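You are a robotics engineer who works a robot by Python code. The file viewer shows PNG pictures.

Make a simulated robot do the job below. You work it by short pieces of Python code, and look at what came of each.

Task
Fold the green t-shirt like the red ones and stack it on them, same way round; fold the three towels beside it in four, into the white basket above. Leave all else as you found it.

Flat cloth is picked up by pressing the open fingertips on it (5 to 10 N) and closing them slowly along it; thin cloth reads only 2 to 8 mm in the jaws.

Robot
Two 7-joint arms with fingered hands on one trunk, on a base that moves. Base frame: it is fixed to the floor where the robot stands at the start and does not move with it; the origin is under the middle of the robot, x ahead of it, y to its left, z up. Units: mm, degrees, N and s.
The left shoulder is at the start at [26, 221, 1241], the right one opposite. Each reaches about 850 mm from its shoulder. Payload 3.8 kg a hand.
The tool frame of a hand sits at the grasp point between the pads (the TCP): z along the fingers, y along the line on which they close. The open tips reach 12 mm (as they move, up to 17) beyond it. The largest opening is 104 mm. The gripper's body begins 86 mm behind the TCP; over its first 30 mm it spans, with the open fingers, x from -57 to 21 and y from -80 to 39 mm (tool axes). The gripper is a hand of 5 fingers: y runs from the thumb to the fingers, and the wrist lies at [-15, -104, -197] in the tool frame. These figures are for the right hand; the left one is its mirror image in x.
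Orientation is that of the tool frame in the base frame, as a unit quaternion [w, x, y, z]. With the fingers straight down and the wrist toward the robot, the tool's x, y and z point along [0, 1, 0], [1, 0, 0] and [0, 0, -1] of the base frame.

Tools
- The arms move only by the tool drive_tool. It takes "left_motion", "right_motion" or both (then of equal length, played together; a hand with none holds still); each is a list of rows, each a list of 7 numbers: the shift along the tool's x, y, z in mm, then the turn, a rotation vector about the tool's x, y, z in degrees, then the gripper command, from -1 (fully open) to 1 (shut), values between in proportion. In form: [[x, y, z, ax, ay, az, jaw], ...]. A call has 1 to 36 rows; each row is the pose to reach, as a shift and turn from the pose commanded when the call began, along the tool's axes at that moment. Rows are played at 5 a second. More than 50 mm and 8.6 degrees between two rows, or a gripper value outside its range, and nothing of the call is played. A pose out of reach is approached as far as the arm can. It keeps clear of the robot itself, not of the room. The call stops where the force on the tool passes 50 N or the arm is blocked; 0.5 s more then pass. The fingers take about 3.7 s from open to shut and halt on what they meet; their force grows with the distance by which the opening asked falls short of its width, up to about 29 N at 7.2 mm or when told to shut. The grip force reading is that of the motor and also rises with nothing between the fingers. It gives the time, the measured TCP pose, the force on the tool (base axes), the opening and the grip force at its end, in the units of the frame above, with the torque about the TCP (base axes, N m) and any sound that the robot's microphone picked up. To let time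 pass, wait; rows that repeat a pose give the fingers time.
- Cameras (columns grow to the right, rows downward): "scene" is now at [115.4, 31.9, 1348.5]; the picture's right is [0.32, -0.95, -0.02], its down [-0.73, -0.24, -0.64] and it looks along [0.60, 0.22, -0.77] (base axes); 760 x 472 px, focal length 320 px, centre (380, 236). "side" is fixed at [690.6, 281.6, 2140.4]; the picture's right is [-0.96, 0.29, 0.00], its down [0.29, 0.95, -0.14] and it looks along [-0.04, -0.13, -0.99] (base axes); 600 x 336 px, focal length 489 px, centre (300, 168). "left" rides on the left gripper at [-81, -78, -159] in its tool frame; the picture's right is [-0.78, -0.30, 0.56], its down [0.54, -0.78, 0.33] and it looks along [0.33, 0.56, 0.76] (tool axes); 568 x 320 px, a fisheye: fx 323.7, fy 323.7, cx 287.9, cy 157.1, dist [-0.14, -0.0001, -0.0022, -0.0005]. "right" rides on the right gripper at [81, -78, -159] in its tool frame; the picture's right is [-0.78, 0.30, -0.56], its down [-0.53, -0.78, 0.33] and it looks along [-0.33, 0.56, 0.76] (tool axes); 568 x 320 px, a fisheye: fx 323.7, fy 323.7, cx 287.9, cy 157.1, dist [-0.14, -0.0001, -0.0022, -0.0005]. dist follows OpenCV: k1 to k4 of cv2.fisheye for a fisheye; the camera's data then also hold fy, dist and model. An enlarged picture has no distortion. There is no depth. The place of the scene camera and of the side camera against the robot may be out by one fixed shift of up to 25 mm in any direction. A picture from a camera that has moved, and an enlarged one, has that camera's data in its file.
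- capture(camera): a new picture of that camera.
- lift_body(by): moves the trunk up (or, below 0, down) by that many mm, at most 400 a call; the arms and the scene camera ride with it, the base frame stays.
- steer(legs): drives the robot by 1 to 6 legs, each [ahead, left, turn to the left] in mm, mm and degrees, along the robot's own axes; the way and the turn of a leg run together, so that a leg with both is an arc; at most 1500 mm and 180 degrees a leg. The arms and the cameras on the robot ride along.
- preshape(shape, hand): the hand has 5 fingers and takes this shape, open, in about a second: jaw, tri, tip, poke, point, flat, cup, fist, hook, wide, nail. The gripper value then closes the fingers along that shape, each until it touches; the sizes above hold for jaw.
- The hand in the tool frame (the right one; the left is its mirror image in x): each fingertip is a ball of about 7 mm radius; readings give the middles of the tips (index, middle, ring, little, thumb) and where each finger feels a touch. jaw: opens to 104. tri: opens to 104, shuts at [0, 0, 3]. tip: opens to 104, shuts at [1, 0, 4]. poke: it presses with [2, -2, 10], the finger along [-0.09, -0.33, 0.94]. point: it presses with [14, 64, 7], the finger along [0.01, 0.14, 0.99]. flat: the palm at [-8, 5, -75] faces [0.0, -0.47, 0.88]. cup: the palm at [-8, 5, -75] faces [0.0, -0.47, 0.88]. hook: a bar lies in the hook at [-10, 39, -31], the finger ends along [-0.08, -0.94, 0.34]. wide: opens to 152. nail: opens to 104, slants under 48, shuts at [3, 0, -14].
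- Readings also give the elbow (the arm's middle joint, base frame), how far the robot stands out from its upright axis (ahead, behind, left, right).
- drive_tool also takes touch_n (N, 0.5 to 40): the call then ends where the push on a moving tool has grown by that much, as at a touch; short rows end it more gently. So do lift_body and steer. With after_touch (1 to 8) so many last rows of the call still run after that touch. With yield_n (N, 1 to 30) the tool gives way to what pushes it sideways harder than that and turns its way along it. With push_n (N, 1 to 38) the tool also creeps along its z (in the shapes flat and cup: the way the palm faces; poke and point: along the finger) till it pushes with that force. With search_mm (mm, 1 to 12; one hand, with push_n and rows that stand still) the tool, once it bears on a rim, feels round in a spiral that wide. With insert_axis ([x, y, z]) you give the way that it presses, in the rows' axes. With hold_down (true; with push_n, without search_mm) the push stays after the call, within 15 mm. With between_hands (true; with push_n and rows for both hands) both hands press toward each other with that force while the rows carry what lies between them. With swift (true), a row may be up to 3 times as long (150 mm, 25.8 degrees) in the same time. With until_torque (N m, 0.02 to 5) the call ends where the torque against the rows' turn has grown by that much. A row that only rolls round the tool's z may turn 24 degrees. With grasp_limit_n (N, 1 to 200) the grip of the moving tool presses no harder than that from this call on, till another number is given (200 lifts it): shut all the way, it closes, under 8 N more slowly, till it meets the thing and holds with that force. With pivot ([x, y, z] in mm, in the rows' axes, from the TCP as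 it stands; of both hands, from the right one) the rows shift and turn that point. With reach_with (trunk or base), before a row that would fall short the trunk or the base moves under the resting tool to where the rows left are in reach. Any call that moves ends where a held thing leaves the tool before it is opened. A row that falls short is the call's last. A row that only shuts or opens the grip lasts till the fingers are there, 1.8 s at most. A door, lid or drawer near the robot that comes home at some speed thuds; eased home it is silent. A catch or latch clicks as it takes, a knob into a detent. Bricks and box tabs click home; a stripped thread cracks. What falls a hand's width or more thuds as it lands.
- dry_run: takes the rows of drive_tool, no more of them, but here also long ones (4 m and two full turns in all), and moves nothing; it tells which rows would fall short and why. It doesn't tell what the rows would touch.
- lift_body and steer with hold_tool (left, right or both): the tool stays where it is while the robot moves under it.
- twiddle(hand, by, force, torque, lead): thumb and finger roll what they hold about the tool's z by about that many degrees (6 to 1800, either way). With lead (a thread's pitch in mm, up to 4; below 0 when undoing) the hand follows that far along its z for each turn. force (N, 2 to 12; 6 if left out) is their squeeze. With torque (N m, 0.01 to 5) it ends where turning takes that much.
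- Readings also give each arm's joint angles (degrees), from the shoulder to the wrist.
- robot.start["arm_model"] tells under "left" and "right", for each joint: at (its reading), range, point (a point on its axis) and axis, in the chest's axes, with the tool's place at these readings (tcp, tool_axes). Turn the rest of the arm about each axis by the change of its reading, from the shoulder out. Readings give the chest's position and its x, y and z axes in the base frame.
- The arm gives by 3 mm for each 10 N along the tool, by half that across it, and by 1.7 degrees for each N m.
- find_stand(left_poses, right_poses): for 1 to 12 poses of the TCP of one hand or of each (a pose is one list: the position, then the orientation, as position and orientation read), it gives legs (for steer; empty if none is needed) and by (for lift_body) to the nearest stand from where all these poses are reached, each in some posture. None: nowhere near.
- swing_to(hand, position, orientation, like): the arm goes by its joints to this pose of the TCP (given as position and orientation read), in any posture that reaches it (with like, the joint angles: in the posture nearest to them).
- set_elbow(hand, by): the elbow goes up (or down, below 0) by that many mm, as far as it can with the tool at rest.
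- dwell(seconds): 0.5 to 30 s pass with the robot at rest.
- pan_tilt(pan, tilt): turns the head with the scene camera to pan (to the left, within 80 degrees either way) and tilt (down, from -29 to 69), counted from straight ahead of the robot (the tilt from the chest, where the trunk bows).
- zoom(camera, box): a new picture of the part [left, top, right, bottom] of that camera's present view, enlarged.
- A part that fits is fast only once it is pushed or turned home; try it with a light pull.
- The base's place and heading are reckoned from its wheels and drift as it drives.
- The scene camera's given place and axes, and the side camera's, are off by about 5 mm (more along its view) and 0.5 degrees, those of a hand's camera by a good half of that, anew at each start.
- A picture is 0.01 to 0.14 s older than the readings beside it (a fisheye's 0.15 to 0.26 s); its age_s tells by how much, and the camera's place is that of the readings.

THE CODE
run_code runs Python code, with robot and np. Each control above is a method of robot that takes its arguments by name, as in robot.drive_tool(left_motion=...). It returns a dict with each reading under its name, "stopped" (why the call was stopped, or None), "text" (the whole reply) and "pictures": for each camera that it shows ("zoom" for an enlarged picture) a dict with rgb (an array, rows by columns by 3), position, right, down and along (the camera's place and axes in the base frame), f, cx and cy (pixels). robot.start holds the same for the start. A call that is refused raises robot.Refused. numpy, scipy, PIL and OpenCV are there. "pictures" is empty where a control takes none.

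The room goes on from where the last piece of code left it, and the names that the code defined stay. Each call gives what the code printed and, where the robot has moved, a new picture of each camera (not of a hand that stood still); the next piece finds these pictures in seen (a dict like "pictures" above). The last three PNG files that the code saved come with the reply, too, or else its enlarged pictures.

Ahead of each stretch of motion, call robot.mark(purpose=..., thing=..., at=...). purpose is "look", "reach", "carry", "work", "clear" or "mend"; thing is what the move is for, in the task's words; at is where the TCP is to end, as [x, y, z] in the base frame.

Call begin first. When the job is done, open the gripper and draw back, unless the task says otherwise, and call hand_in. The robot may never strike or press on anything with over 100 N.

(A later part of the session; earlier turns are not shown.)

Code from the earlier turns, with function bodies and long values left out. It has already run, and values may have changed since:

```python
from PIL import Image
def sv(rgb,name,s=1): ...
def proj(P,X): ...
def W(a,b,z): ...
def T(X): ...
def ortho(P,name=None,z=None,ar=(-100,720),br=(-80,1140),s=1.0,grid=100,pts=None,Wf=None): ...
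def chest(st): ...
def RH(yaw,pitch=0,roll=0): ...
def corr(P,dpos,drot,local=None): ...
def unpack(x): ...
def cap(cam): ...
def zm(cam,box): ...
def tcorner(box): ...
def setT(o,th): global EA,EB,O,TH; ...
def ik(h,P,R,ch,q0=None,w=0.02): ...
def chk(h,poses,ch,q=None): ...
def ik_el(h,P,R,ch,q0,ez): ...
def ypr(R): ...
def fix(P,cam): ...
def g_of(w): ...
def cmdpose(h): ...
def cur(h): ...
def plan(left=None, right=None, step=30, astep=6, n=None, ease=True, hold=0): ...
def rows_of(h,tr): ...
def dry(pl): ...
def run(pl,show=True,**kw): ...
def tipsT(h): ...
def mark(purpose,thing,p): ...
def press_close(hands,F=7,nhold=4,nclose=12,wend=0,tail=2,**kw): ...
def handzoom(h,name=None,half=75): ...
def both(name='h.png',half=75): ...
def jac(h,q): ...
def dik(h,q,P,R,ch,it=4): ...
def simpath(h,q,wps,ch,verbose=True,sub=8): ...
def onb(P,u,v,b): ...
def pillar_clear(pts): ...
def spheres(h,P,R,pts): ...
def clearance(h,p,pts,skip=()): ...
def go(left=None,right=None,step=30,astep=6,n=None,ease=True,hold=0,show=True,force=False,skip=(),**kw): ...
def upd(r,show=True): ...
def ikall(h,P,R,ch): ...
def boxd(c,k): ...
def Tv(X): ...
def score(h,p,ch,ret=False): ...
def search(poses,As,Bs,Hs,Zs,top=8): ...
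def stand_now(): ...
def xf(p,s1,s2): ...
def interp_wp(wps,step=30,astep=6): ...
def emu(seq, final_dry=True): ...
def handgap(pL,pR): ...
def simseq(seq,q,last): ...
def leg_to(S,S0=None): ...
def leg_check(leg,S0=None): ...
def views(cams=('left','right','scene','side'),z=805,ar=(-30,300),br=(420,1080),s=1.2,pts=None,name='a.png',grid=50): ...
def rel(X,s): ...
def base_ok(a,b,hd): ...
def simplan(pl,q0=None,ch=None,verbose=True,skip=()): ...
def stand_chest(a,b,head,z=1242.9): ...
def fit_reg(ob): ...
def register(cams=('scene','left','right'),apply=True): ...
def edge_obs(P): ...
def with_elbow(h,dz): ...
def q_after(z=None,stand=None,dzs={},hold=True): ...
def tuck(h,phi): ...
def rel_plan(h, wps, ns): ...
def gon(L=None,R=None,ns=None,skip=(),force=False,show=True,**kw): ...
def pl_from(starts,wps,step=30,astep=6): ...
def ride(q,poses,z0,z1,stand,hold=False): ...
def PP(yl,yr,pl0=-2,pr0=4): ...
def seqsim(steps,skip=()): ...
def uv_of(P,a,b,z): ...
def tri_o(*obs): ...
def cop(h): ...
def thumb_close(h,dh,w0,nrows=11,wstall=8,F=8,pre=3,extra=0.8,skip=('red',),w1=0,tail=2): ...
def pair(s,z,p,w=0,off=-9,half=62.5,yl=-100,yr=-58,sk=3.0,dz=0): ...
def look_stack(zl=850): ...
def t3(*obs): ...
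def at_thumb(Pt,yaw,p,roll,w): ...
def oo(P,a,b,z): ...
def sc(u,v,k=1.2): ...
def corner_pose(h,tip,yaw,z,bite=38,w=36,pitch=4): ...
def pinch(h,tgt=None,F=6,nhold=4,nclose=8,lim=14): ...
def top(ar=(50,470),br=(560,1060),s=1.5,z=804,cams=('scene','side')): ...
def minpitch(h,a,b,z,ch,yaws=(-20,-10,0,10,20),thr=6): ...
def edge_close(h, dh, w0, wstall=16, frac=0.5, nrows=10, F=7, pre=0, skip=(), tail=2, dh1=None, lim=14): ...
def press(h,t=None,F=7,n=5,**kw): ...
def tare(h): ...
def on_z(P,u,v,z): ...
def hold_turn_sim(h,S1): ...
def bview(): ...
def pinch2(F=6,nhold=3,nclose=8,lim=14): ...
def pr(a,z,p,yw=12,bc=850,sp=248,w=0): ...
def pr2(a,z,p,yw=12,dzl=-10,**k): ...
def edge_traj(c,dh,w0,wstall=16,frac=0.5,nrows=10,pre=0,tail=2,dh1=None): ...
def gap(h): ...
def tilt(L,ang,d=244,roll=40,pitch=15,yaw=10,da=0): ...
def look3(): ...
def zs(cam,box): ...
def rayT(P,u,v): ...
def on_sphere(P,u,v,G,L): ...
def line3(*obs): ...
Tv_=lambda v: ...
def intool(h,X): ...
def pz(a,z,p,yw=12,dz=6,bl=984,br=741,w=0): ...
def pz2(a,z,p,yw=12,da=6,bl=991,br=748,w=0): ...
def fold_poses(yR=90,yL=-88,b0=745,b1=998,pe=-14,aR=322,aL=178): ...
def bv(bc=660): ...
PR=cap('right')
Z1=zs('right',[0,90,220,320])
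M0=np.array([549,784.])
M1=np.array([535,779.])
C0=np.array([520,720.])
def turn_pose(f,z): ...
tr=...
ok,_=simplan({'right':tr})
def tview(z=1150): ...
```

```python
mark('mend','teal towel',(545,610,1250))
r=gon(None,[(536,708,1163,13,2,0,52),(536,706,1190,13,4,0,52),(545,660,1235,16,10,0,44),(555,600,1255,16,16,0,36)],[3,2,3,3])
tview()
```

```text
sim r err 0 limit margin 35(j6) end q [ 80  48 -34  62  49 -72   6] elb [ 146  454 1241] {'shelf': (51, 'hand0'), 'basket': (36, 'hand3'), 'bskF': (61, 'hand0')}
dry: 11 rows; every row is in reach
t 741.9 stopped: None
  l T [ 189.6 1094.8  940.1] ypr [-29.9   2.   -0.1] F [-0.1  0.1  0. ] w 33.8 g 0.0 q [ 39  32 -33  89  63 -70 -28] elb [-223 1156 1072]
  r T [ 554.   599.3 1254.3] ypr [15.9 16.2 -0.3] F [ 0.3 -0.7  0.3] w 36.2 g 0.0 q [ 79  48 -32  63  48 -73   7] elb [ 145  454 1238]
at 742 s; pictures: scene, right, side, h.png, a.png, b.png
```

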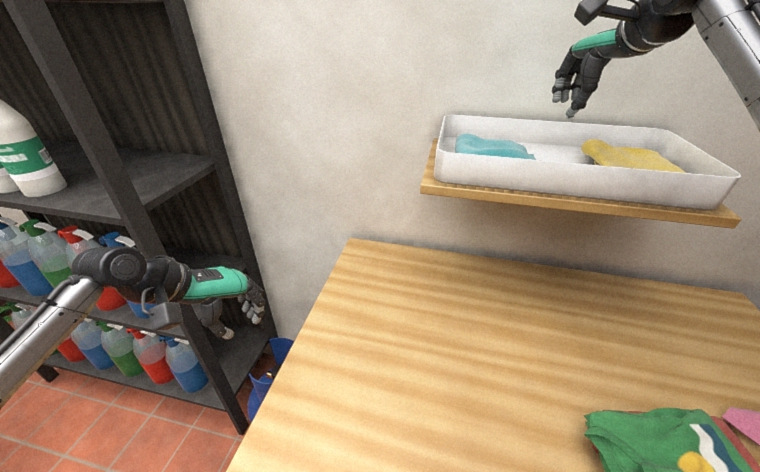

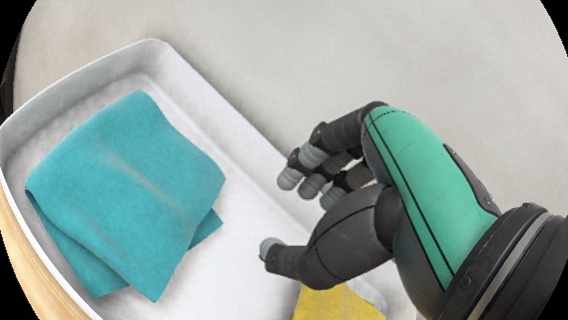

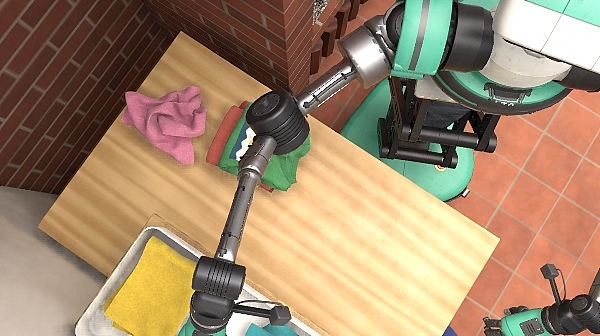

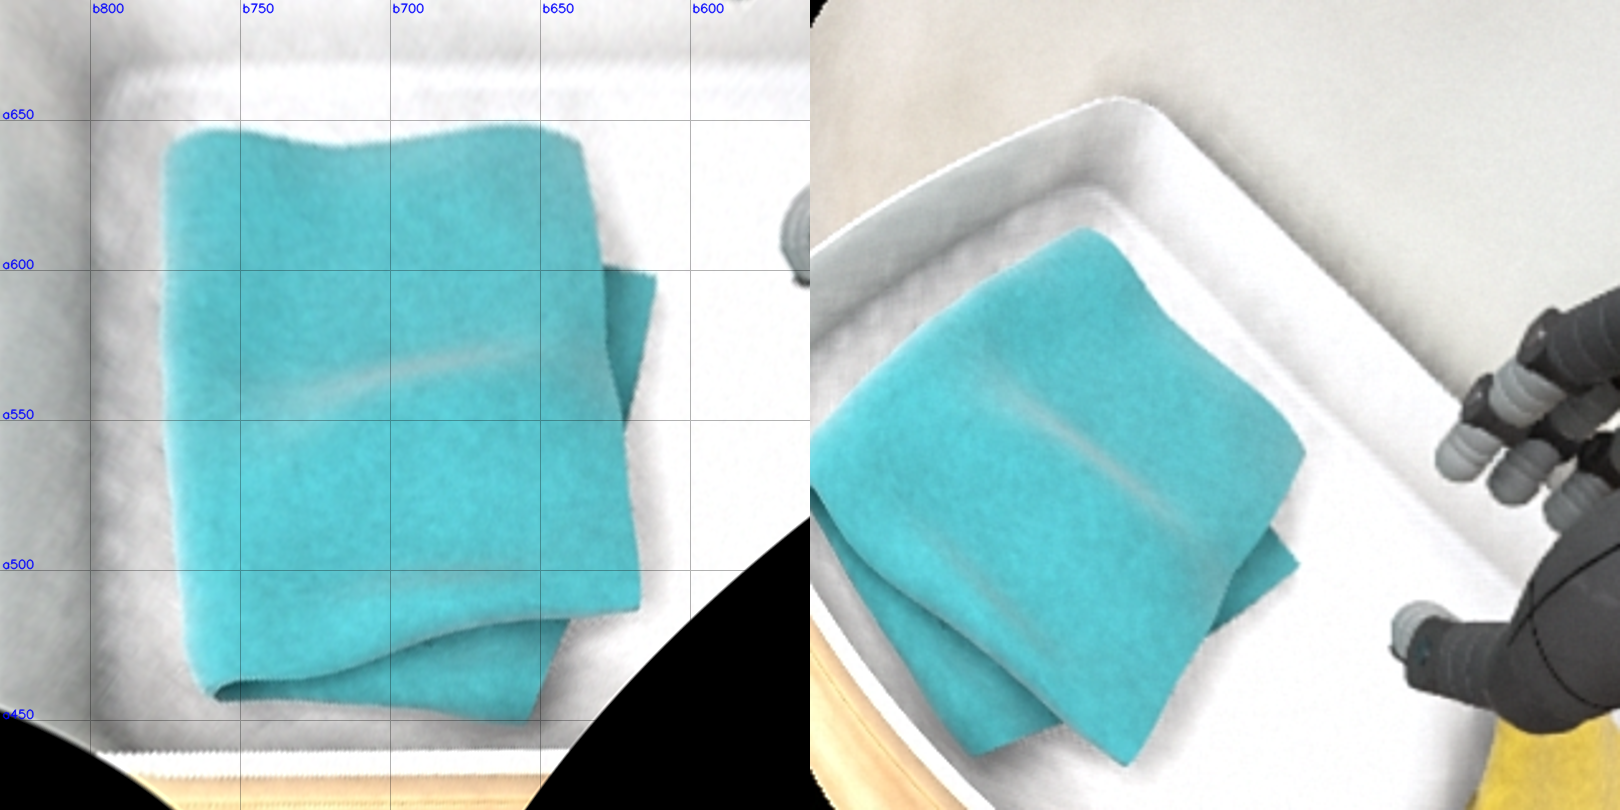

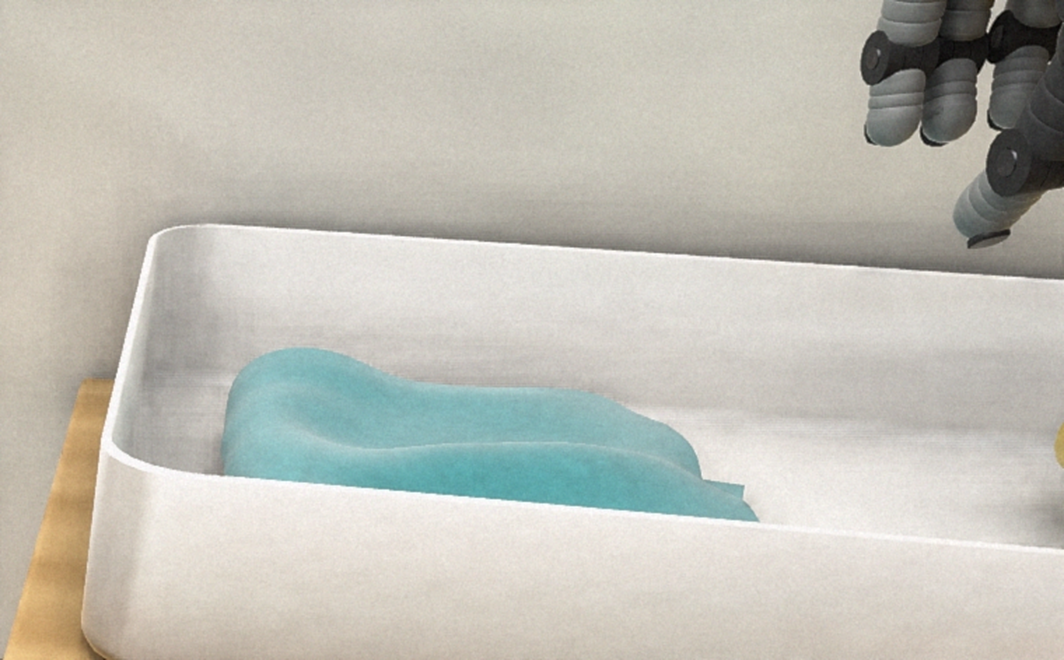

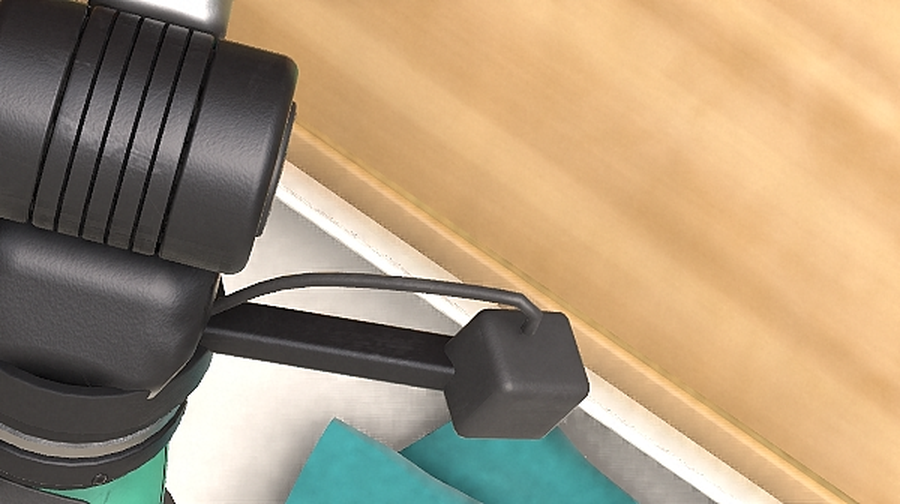

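```python
PR=cap('right'); sv(ortho(PR,None,z=1144,ar=(430,560),br=(580,700),s=6,grid=20),'b.png')
mark('mend','teal towel',(503,626,1153))
r=go(None,[(530,605,1232,50,17,-10,32),(503,624,1180,82,19,-18,30)],step=20,astep=6); tare('right')
print(tipsT('right').round())
Pz=handzoom('right',half=85); sv(np.hstack([Pz['rgb'],ortho(Pz,None,z=1144,ar=(450,592),br=(570,712),s=4,grid=20)]),'h.png')
PR2=cap('right')
```

```text
sim r err 0 limit margin 31(j6) end q [ 71  48 -21  50  91 -83 -76] elb [ 141  451 1211] {'basket': (32, 'hand3')}
dry: 13 rows; every row is in reach
t 745.0 stopped: None
  l T [ 189.7 1095.1  939.9] ypr [-29.9   2.   -0.1] F [-0.   0.1  0. ] w 33.8 g 0.0 q [ 39  32 -33  89  63 -70 -28] elb [-223 1156 1072]
  r T [ 503.   624.1 1179.9] ypr [ 82.   19.  -17.7] F [ 0.4 -0.8 -0.1] w 31.3 g 0.1 q [ 71  48 -21  50  91 -84 -76] elb [ 141  452 1212]
[[ 499.  647. 1182.]
 [ 516.  644. 1186.]
 [ 530.  642. 1196.]
 [ 540.  639. 1212.]
 [ 503.  603. 1170.]]
at 745 s; pictures: scene, right, side, b.png, h.png
```

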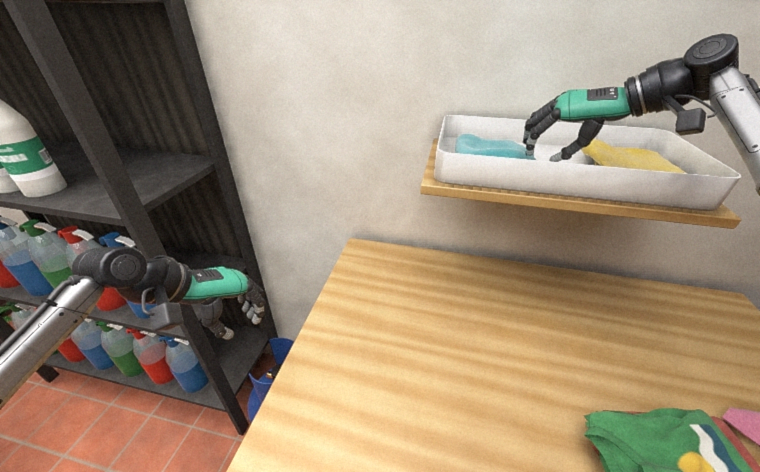

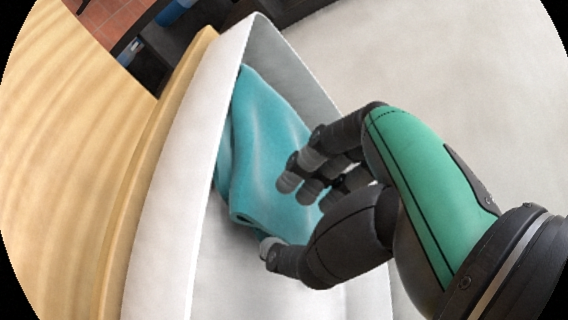

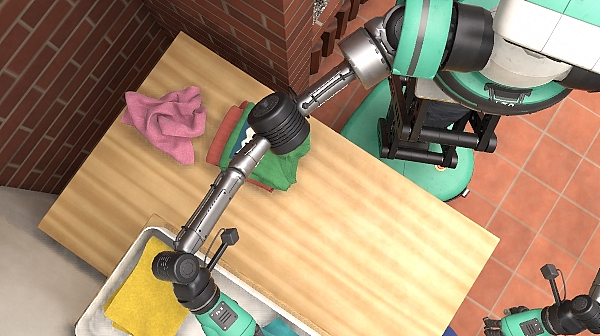

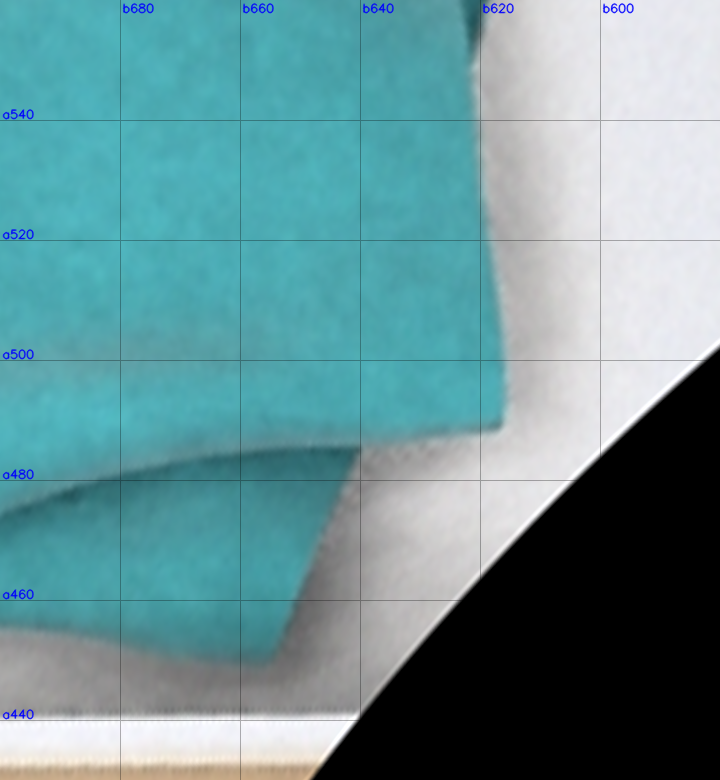

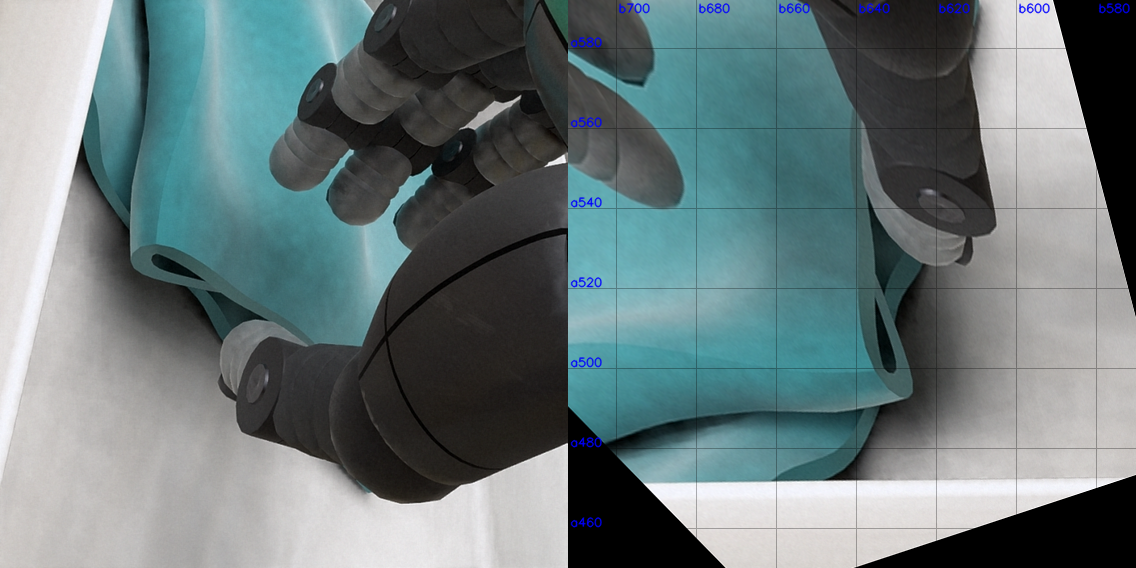

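```python
r=go(None,[(501,626,1158,82,19,-18,30)],step=12,show=False); tare('right')
tr=edge_traj(cur('right'),14.3,30,wstall=10,frac=0.42,nrows=8,pre=3,tail=2,dh1=10); print(tr[[0,-1]].round(1))
ok,_=simplan({'right':tr}); assert ok
r=run({'right':tr},push_n=4,grasp_limit_n=14)
print(tipsT('right').round(),gap('right'))
handzoom('right','h.png',half=85)
P=cap('scene'); u,v=proj(P,W(520,660,1180)); sv(zs('scene',[u-70,v-45,u+70,v+42])['rgb'],'a.png',1.3)
```

```text
sim r err 0 limit margin 31(j6) end q [ 66  48 -20  52  92 -81 -77] elb [ 136  446 1198] {'shelf': (51, 'hand3'), 'basket': (20, 'hand3')}
dry: 4 rows; every row is in reach
[[ 501.   626.3 1158.7   81.9   19.   -18.1   30. ]
 [ 500.6  624.4 1156.6   81.9   24.6  -18.1    0. ]]
sim r err 0 limit margin 33(j6) end q [ 64  48 -17  50  96 -81 -81] elb [ 134  445 1191] {'shelf': (43, 'hand3'), 'basket': (20, 'hand3')}
t 750.1 stopped: None
  l T [ 189.1 1095.3  940.1] ypr [-29.9   2.   -0.1] F [-0.2  0.3  0.1] w 33.8 g 0.0 q [ 39  32 -33  89  63 -70 -28] elb [-223 1156 1072]
  r T [ 502.9  627.4 1151.6] ypr [ 82.   24.7 -18.2] F [ 1.2 -0.3  5.4] w 3.5 g 14.0 q [ 64  47 -17  49  96 -81 -82] elb [ 135  448 1190]
[[ 499.  638. 1149.]
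 [ 515.  634. 1156.]
 [ 528.  628. 1161.]
 [ 539.  623. 1178.]
 [ 503.  628. 1154.]] [-2.7 -1. ]
at 750 s; pictures: scene, right, side, h.png, a.png
```

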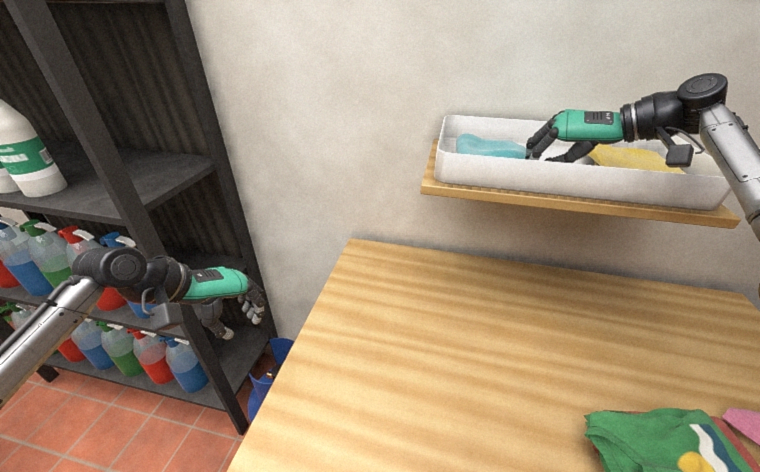

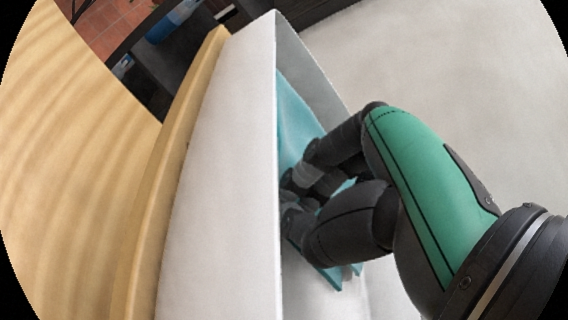

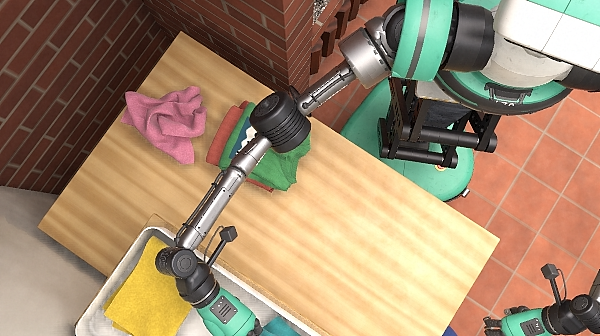

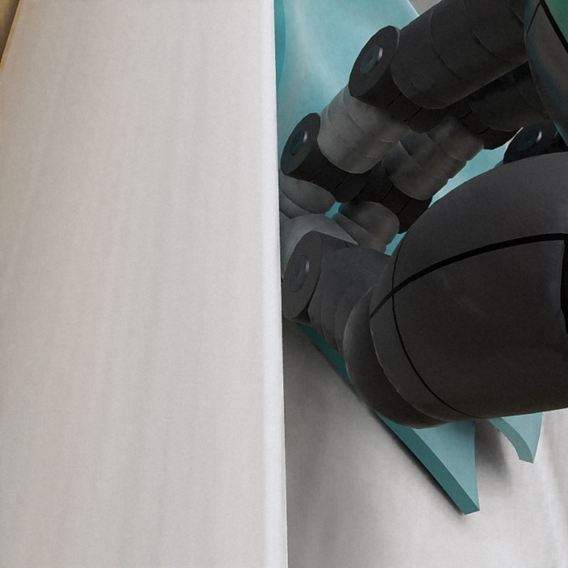

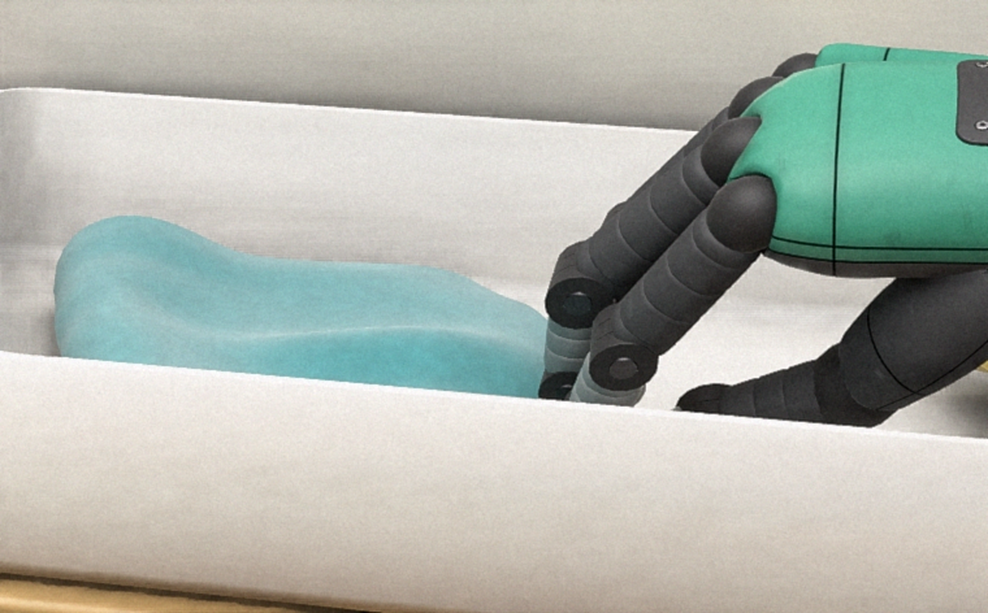

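```python
def at_index(a,b,z,yw,p,ro,w=0):
    R=RH(yw,p,ro); X=W(a,b,z)-R@np.array([6.,7+w/2,4]); return tuple(np.r_[T(X),yw,p,ro,w])
p1=at_index(498,626,1166,80,12,-20,8); p2=at_index(498,624,1168,78,-3,-22,8); p3=at_index(498,624,1154,78,-4,-22,8)
print(np.round(p3))
seqsim([('move',None,[p1,p2,p3]),('move',None,[at_index(460,630,1148,78,-4,-18,8)])])
```

```text
[ 499.  613. 1161.   78.   -4.  -22.    8.]
-- move 
sim r err 0 limit margin 32(j6) end q [ 70  51 -32  65  72 -82 -58] elb [ 139  440 1213] {'shelf': (36, 'hand3'), 'basket': (20, 'hand3')}
sim l err 0 limit margin 45(j6) end q [ 38  33 -33  90  63 -70 -28] elb [-223 1158 1072] {}
-- move 
sim r err 0 limit margin 30(j6) end q [ 65  54 -31  74  76 -85 -51] elb [ 128  420 1204] {'shelf': (44, 'hand0'), 'basket': (-1, 'hand0')}
sim l err 0 limit margin 45(j6) end q [ 38  33 -33  90  63 -70 -28] elb [-223 1158 1072] {}
   NOT OK
at 750 s; pictures: none, as the robot has not moved
```

```python
mark('mend','teal towel',(480,614,1152))
p2=at_index(498,624,1168,80,-2,-18,8); p3=at_index(498,623,1156,80,-3,-16,8)
r=gon(None,[p1,p2,p3],[2,3,2],show=False); tare('right'); print(tipsT('right').round())
tr=np.array([at_index(498,623,z,80,-3,-16,8) for z in (1153,1151,1151,1151)]+[at_index(498-20*f,623+2*f,1151,80,-3,-16+3*f,8) for f in np.linspace(0,1,6)[1:]])
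assert dry({'right':tr})
r=run({'right':tr},push_n=3)
print(tipsT('right').round(),cop('right'))
sv(cap('right')['rgb'],'h.png',2)
P=cap('scene'); u,v=proj(P,W(520,660,1180)); sv(zs('scene',[u-70,v-45,u+70,v+42])['rgb'],'a.png',1.3)
sv(zs('side',[200,280,340,336])['rgb'],'b.png',1.5)
```

```text
sim r err 0 limit margin 27(j6) end q [ 77  46 -33  52  74 -87 -64] elb [ 147  464 1231] {'shelf': (52, 'hand0'), 'basket': (20, 'hand3')}
dry: 7 rows; every row is in reach
[[ 498.  622. 1155.]
 [ 514.  619. 1160.]
 [ 529.  618. 1169.]
 [ 541.  618. 1183.]
 [ 500.  599. 1160.]]
dry: 9 rows; every row is in reach
t 754.3 stopped: None
  l T [ 189.2 1095.2  940. ] ypr [-29.9   2.   -0.1] F [-0.1  0.1 -0.1] w 33.8 g 0.0 q [ 39  32 -33  89  63 -70 -28] elb [-223 1156 1072]
  r T [ 482.8  612.9 1152.5] ypr [ 80.   -3.  -13.2] F [ 1.9 -0.2  5.2] w 7.3 g 0.1 q [ 73  48 -31  57  75 -89 -60] elb [ 143  454 1219]
[[ 480.  624. 1147.]
 [ 496.  621. 1150.]
 [ 512.  620. 1159.]
 [ 524.  619. 1173.]
 [ 482.  600. 1151.]] (array([-2.8,  0.1, -4.6]), np.float64(16.0), np.float64(13.4))
at 754 s; pictures: scene, right, side, h.png, a.png, b.png
```

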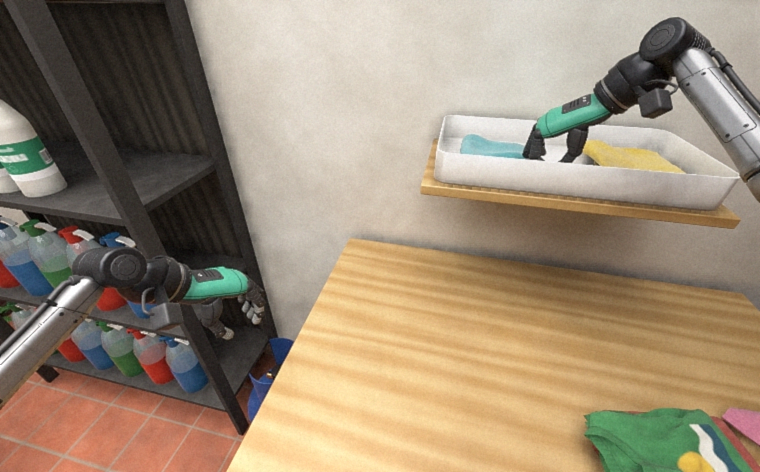

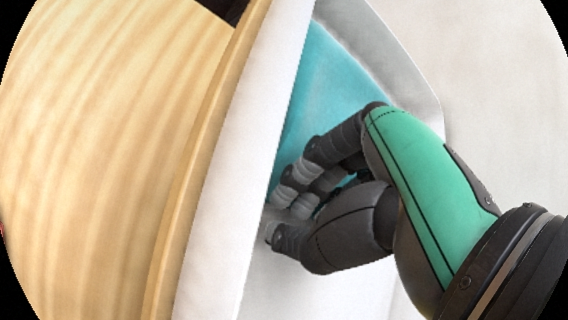

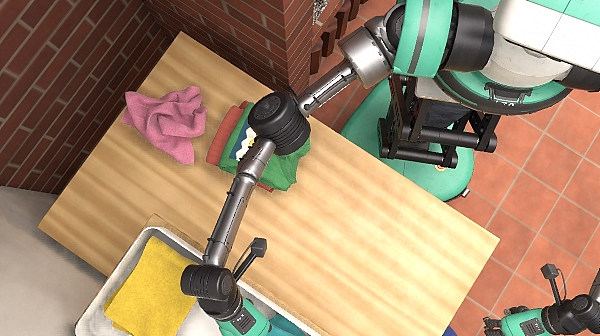

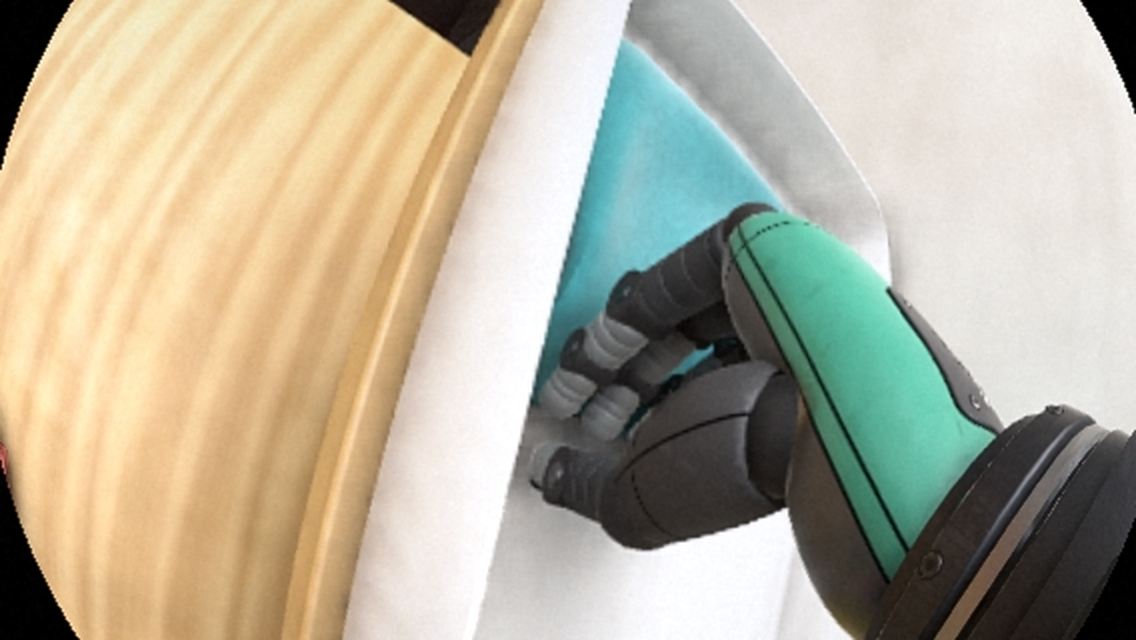

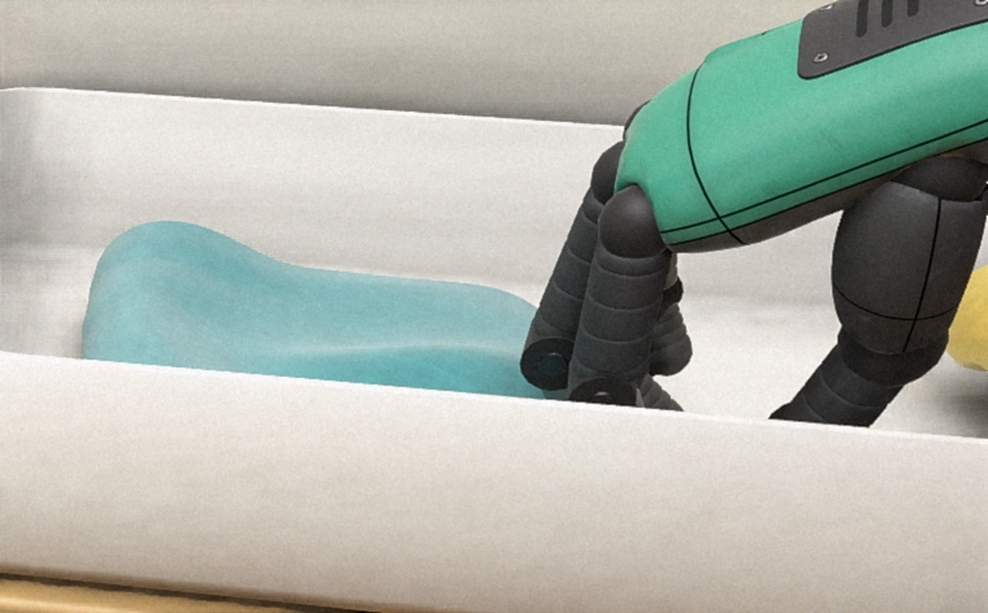

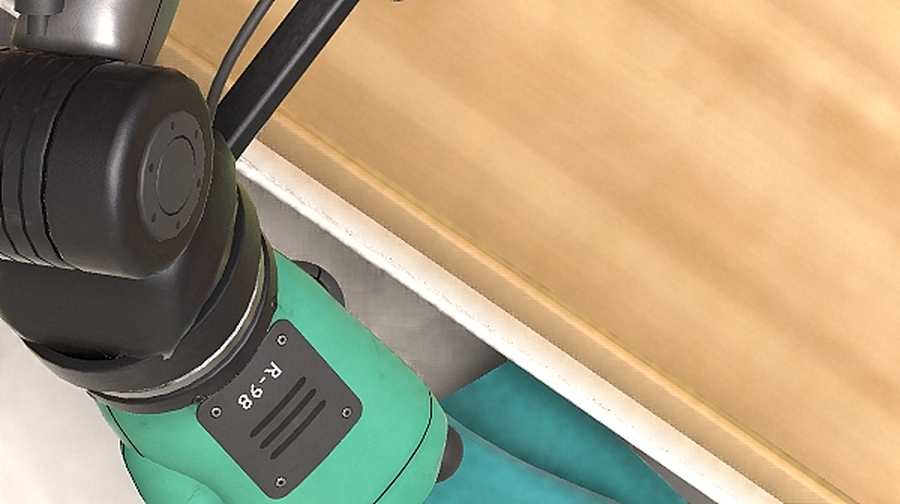

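```python
mark('mend','teal towel',(505,630,1190))
z0=tipsT('right')[0][2]
tr=np.array([at_index(479+22*f,624+3*f,z0+1,80,-3,-13-2*f,8) for f in np.linspace(0,1,7)[1:]])
r=run({'right':tr},False,push_n=3)
r=gon(None,[at_index(501,627,1172,80,0,-15,10),(507,630,1200,78,8,-14,44)],[2,5])
print(tipsT('right').round())
PR=cap('right'); sv(np.hstack([ortho(PR,None,z=1148,ar=(430,690),br=(570,830),s=3,grid=20),np.array(Image.fromarray(PR['rgb'][:, 80:400]).resize((780,780)))]),'h.png')
Pd=zs('side',[200,270,340,336]); sv(ortho(Pd,None,z=1148,ar=(420,560),br=(560,760),s=4,grid=20),'b.png')
```

```text
sim r err 0 limit margin 26(j6) end q [ 81  43 -28  46  78 -87 -65] elb [ 153  476 1243] {'shelf': (57, 'hand0'), 'basket': (36, 'hand3')}
dry: 7 rows; every row is in reach
t 757.9 stopped: None
  l T [ 189.5 1095.   940. ] ypr [-29.9   2.   -0.1] F [-0.   0.3 -0.1] w 33.8 g 0.0 q [ 39  32 -33  89  63 -70 -28] elb [-223 1156 1072]
  r T [ 507.6  629.8 1199.4] ypr [ 78.    8.1 -13.9] F [ 0.3 -0.4 -0.1] w 42.1 g 0.1 q [ 81  43 -27  46  77 -87 -65] elb [ 153  477 1242]
[[ 508.  659. 1198.]
 [ 523.  656. 1202.]
 [ 539.  653. 1210.]
 [ 550.  651. 1225.]
 [ 503.  601. 1193.]]
at 758 s; pictures: scene, right, side, h.png, b.png
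```

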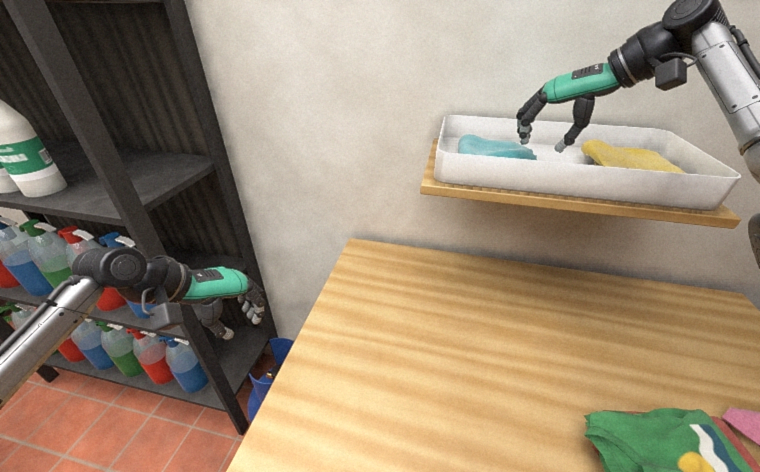

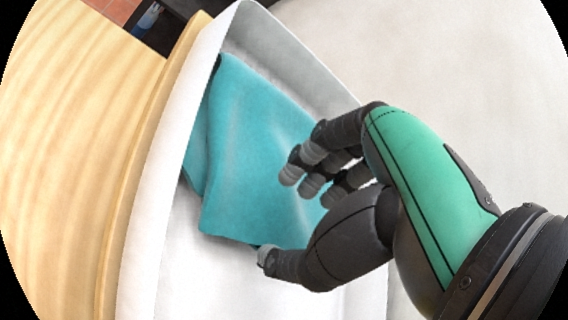

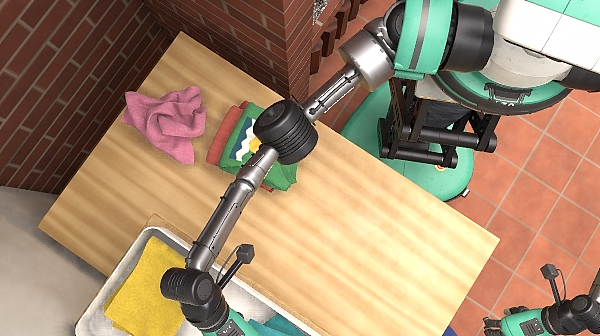

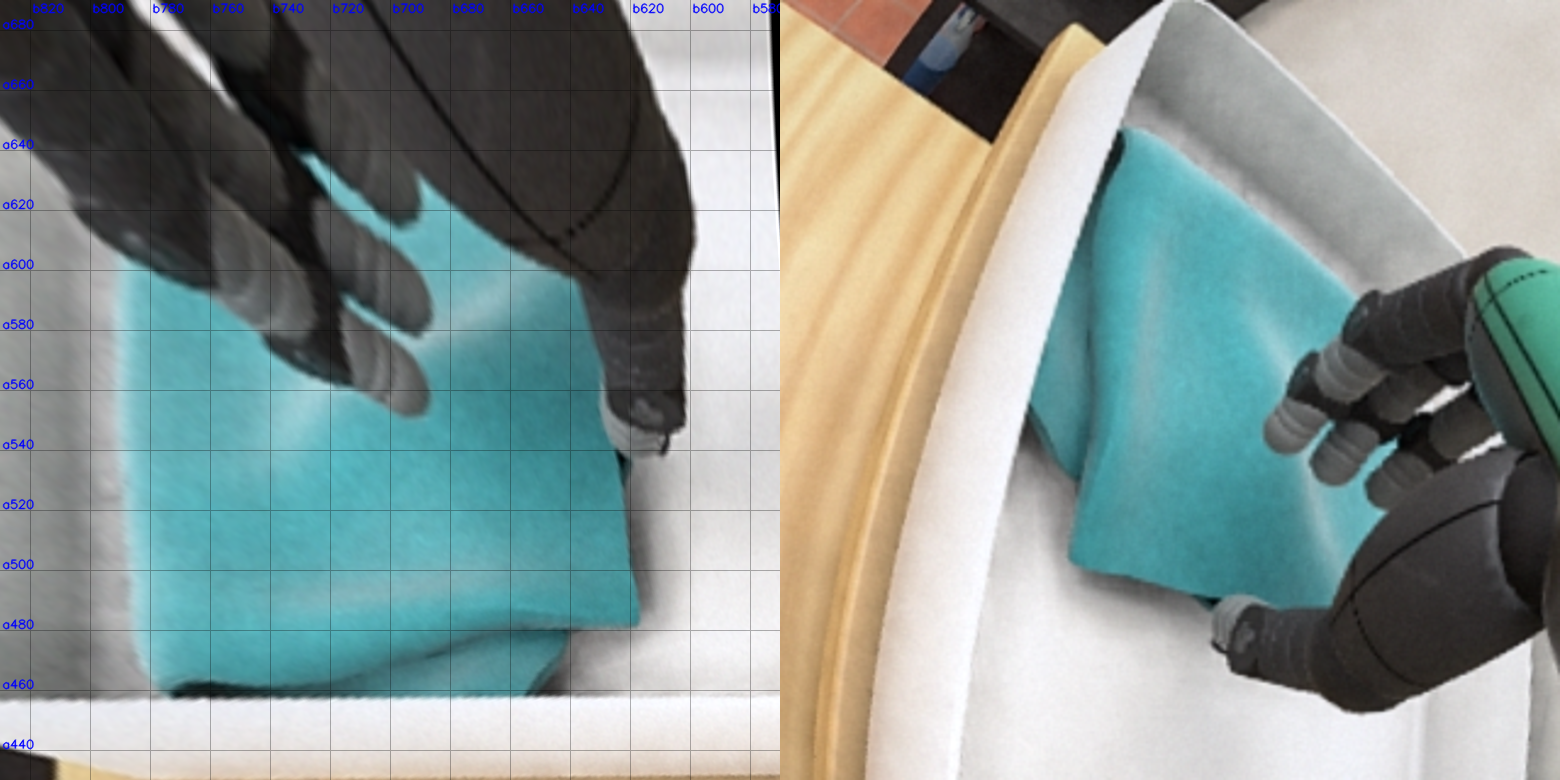

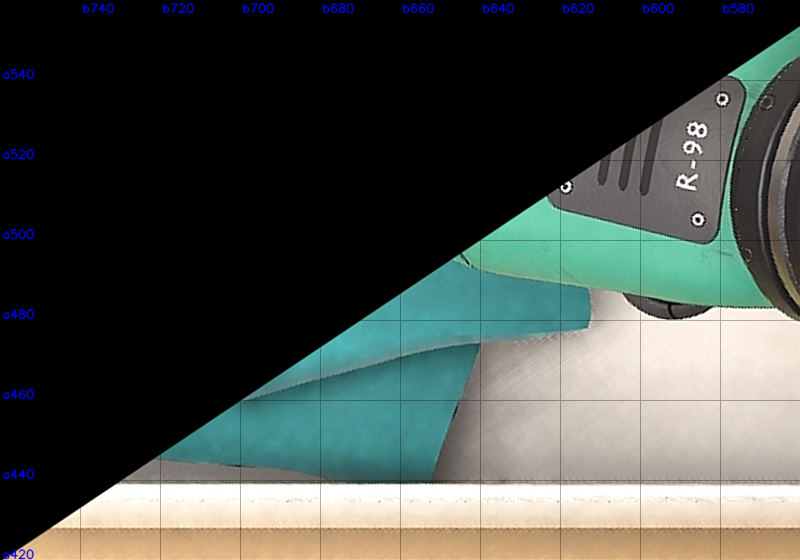

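```python
mark('mend','teal towel',(503,634,1150))
yw,ro,w0=72,-12,40; dh=8.0; p0=np.degrees(np.arcsin(dh/(w0+14)))
Rr=RH(yw,p0,ro); tc=T(W(495,609.5,1150)-Rr@np.array([0,-(w0+14)/2,3.])); print(tc)
r=go(None,[(tc[0],tc[1],tc[2]+18,yw,p0,ro,w0),(tc[0],tc[1],tc[2],yw,p0,ro,w0)],step=14,show=False); tare('right'); print(tipsT('right').round())
tr=edge_traj(cur('right'),dh,w0,wstall=11,frac=0.5,nrows=11,pre=4,tail=2,dh1=6.0); print(tr[[0,-1]].round(1))
ok,_=simplan({'right':tr}); assert ok
r=run({'right':tr},push_n=8,grasp_limit_n=14)
print(tipsT('right').round(),gap('right'))
handzoom('right','h.png',half=85)
P=cap('scene'); u,v=proj(P,W(520,660,1180)); sv(zs('scene',[u-70,v-45,u+70,v+42])['rgb'],'a.png',1.3)
```

```text
[ 501.7  634.9 1156.8]
sim r err 0 limit margin 28(j6) end q [ 70  47 -25  56  78 -81 -56] elb [ 142  457 1206] {'shelf': (52, 'hand0'), 'basket': (19, 'hand3')}
dry: 5 rows; every row is in reach
[[ 505.  663. 1156.]
 [ 521.  657. 1160.]
 [ 536.  652. 1168.]
 [ 547.  649. 1183.]
 [ 496.  609. 1151.]]
[[ 502.1  635.2 1157.6   71.8    8.5  -12.3   40. ]
 [ 501.8  635.  1156.6   71.8   13.9  -12.3    0. ]]
sim r err 0 limit margin 33(j6) end q [ 66  48 -21  58  82 -79 -59] elb [ 136  449 1195] {'shelf': (53, 'hand0'), 'basket': (16, 'hand3')}
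t 762.8 stopped: None
  l T [ 188.7 1095.6  940.1] ypr [-29.9   2.   -0.1] F [0.1 0.1 0. ] w 33.8 g 0.2 q [ 39  32 -33  89  63 -70 -28] elb [-223 1156 1072]
  r T [ 502.5  637.6 1152. ] ypr [ 71.6  14.4 -12.3] F [1.3 1.2 9.1] w 14.6 g 14.1 q [ 65  47 -21  58  82 -78 -59] elb [ 137  450 1192]
[[ 501.  654. 1152.]
 [ 517.  647. 1155.]
 [ 531.  638. 1159.]
 [ 541.  633. 1175.]
 [ 501.  634. 1151.]] [5.5 6.9]
at 763 s; pictures: scene, right, side, h.png, a.png
```

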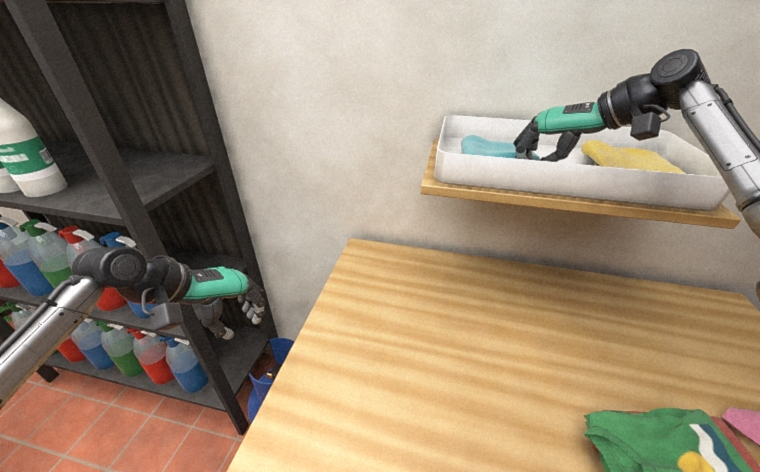

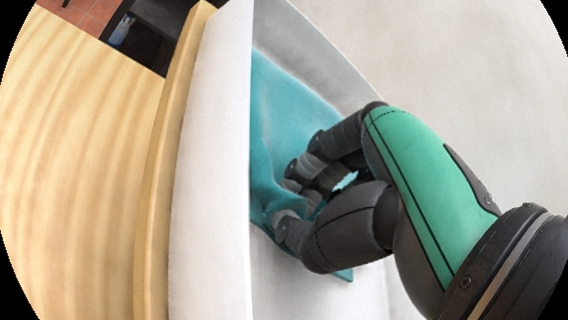

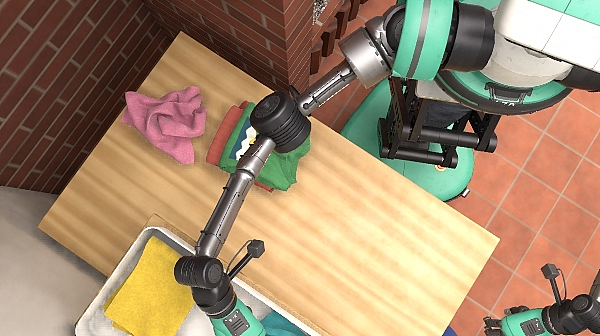

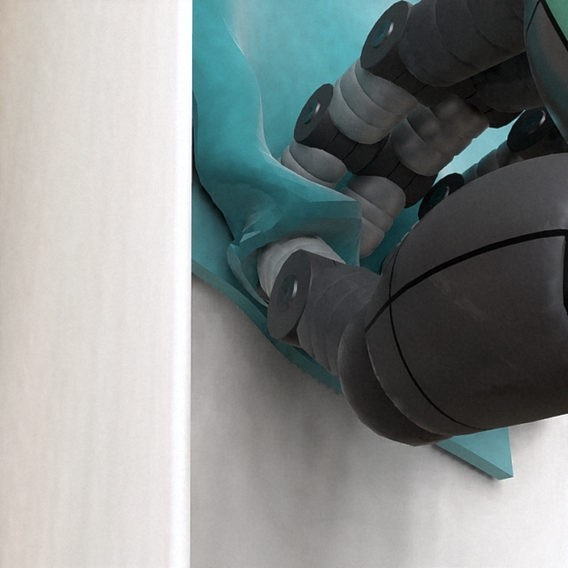

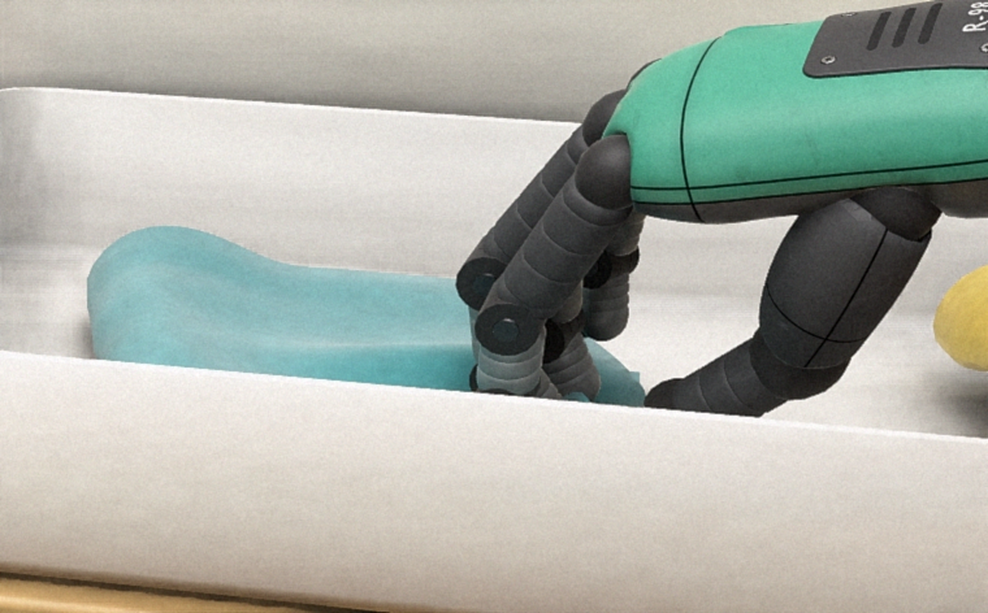

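```python
mark('mend','teal towel',(466,666,1194))
r=go(None,[(500,644,1178,72,13,-11,0),(486,657,1200,73,10,-9,0),(466,666,1196,74,8,-7,0)],step=10,skip=('basket',))
print(gap('right'))
sv(cap('right')['rgb'],'h.png',2)
P=cap('scene'); u,v=proj(P,W(520,680,1180)); sv(zs('scene',[u-70,v-45,u+70,v+42])['rgb'],'a.png',1.3)
Pd=zs('side',[200,270,340,336]); sv(ortho(Pd,None,z=1148,ar=(420,580),br=(560,760),s=4,grid=20),'b.png')
```

```text
sim r err 0 limit margin 26(j6) end q [ 73  45 -26  61  79 -88 -48] elb [ 146  466 1217] {'shelf': (52, 'hand0')}
dry: 10 rows; every row is in reach
t 765.3 stopped: None
  l T [ 189.6 1095.2  940. ] ypr [-29.9   2.   -0.1] F [-0.1  0.2  0. ] w 33.8 g 0.1 q [ 39  32 -33  89  63 -70 -28] elb [-223 1156 1072]
  r T [ 467.8  664.1 1193. ] ypr [73.9  7.3 -6.5] F [ 0.5 -0.6  0.2] w 9.7 g 14.0 q [ 74  45 -26  60  78 -89 -48] elb [ 148  467 1217]
[4.1 8.2]
at 765 s; pictures: scene, right, side, h.png, a.png, b.png
```

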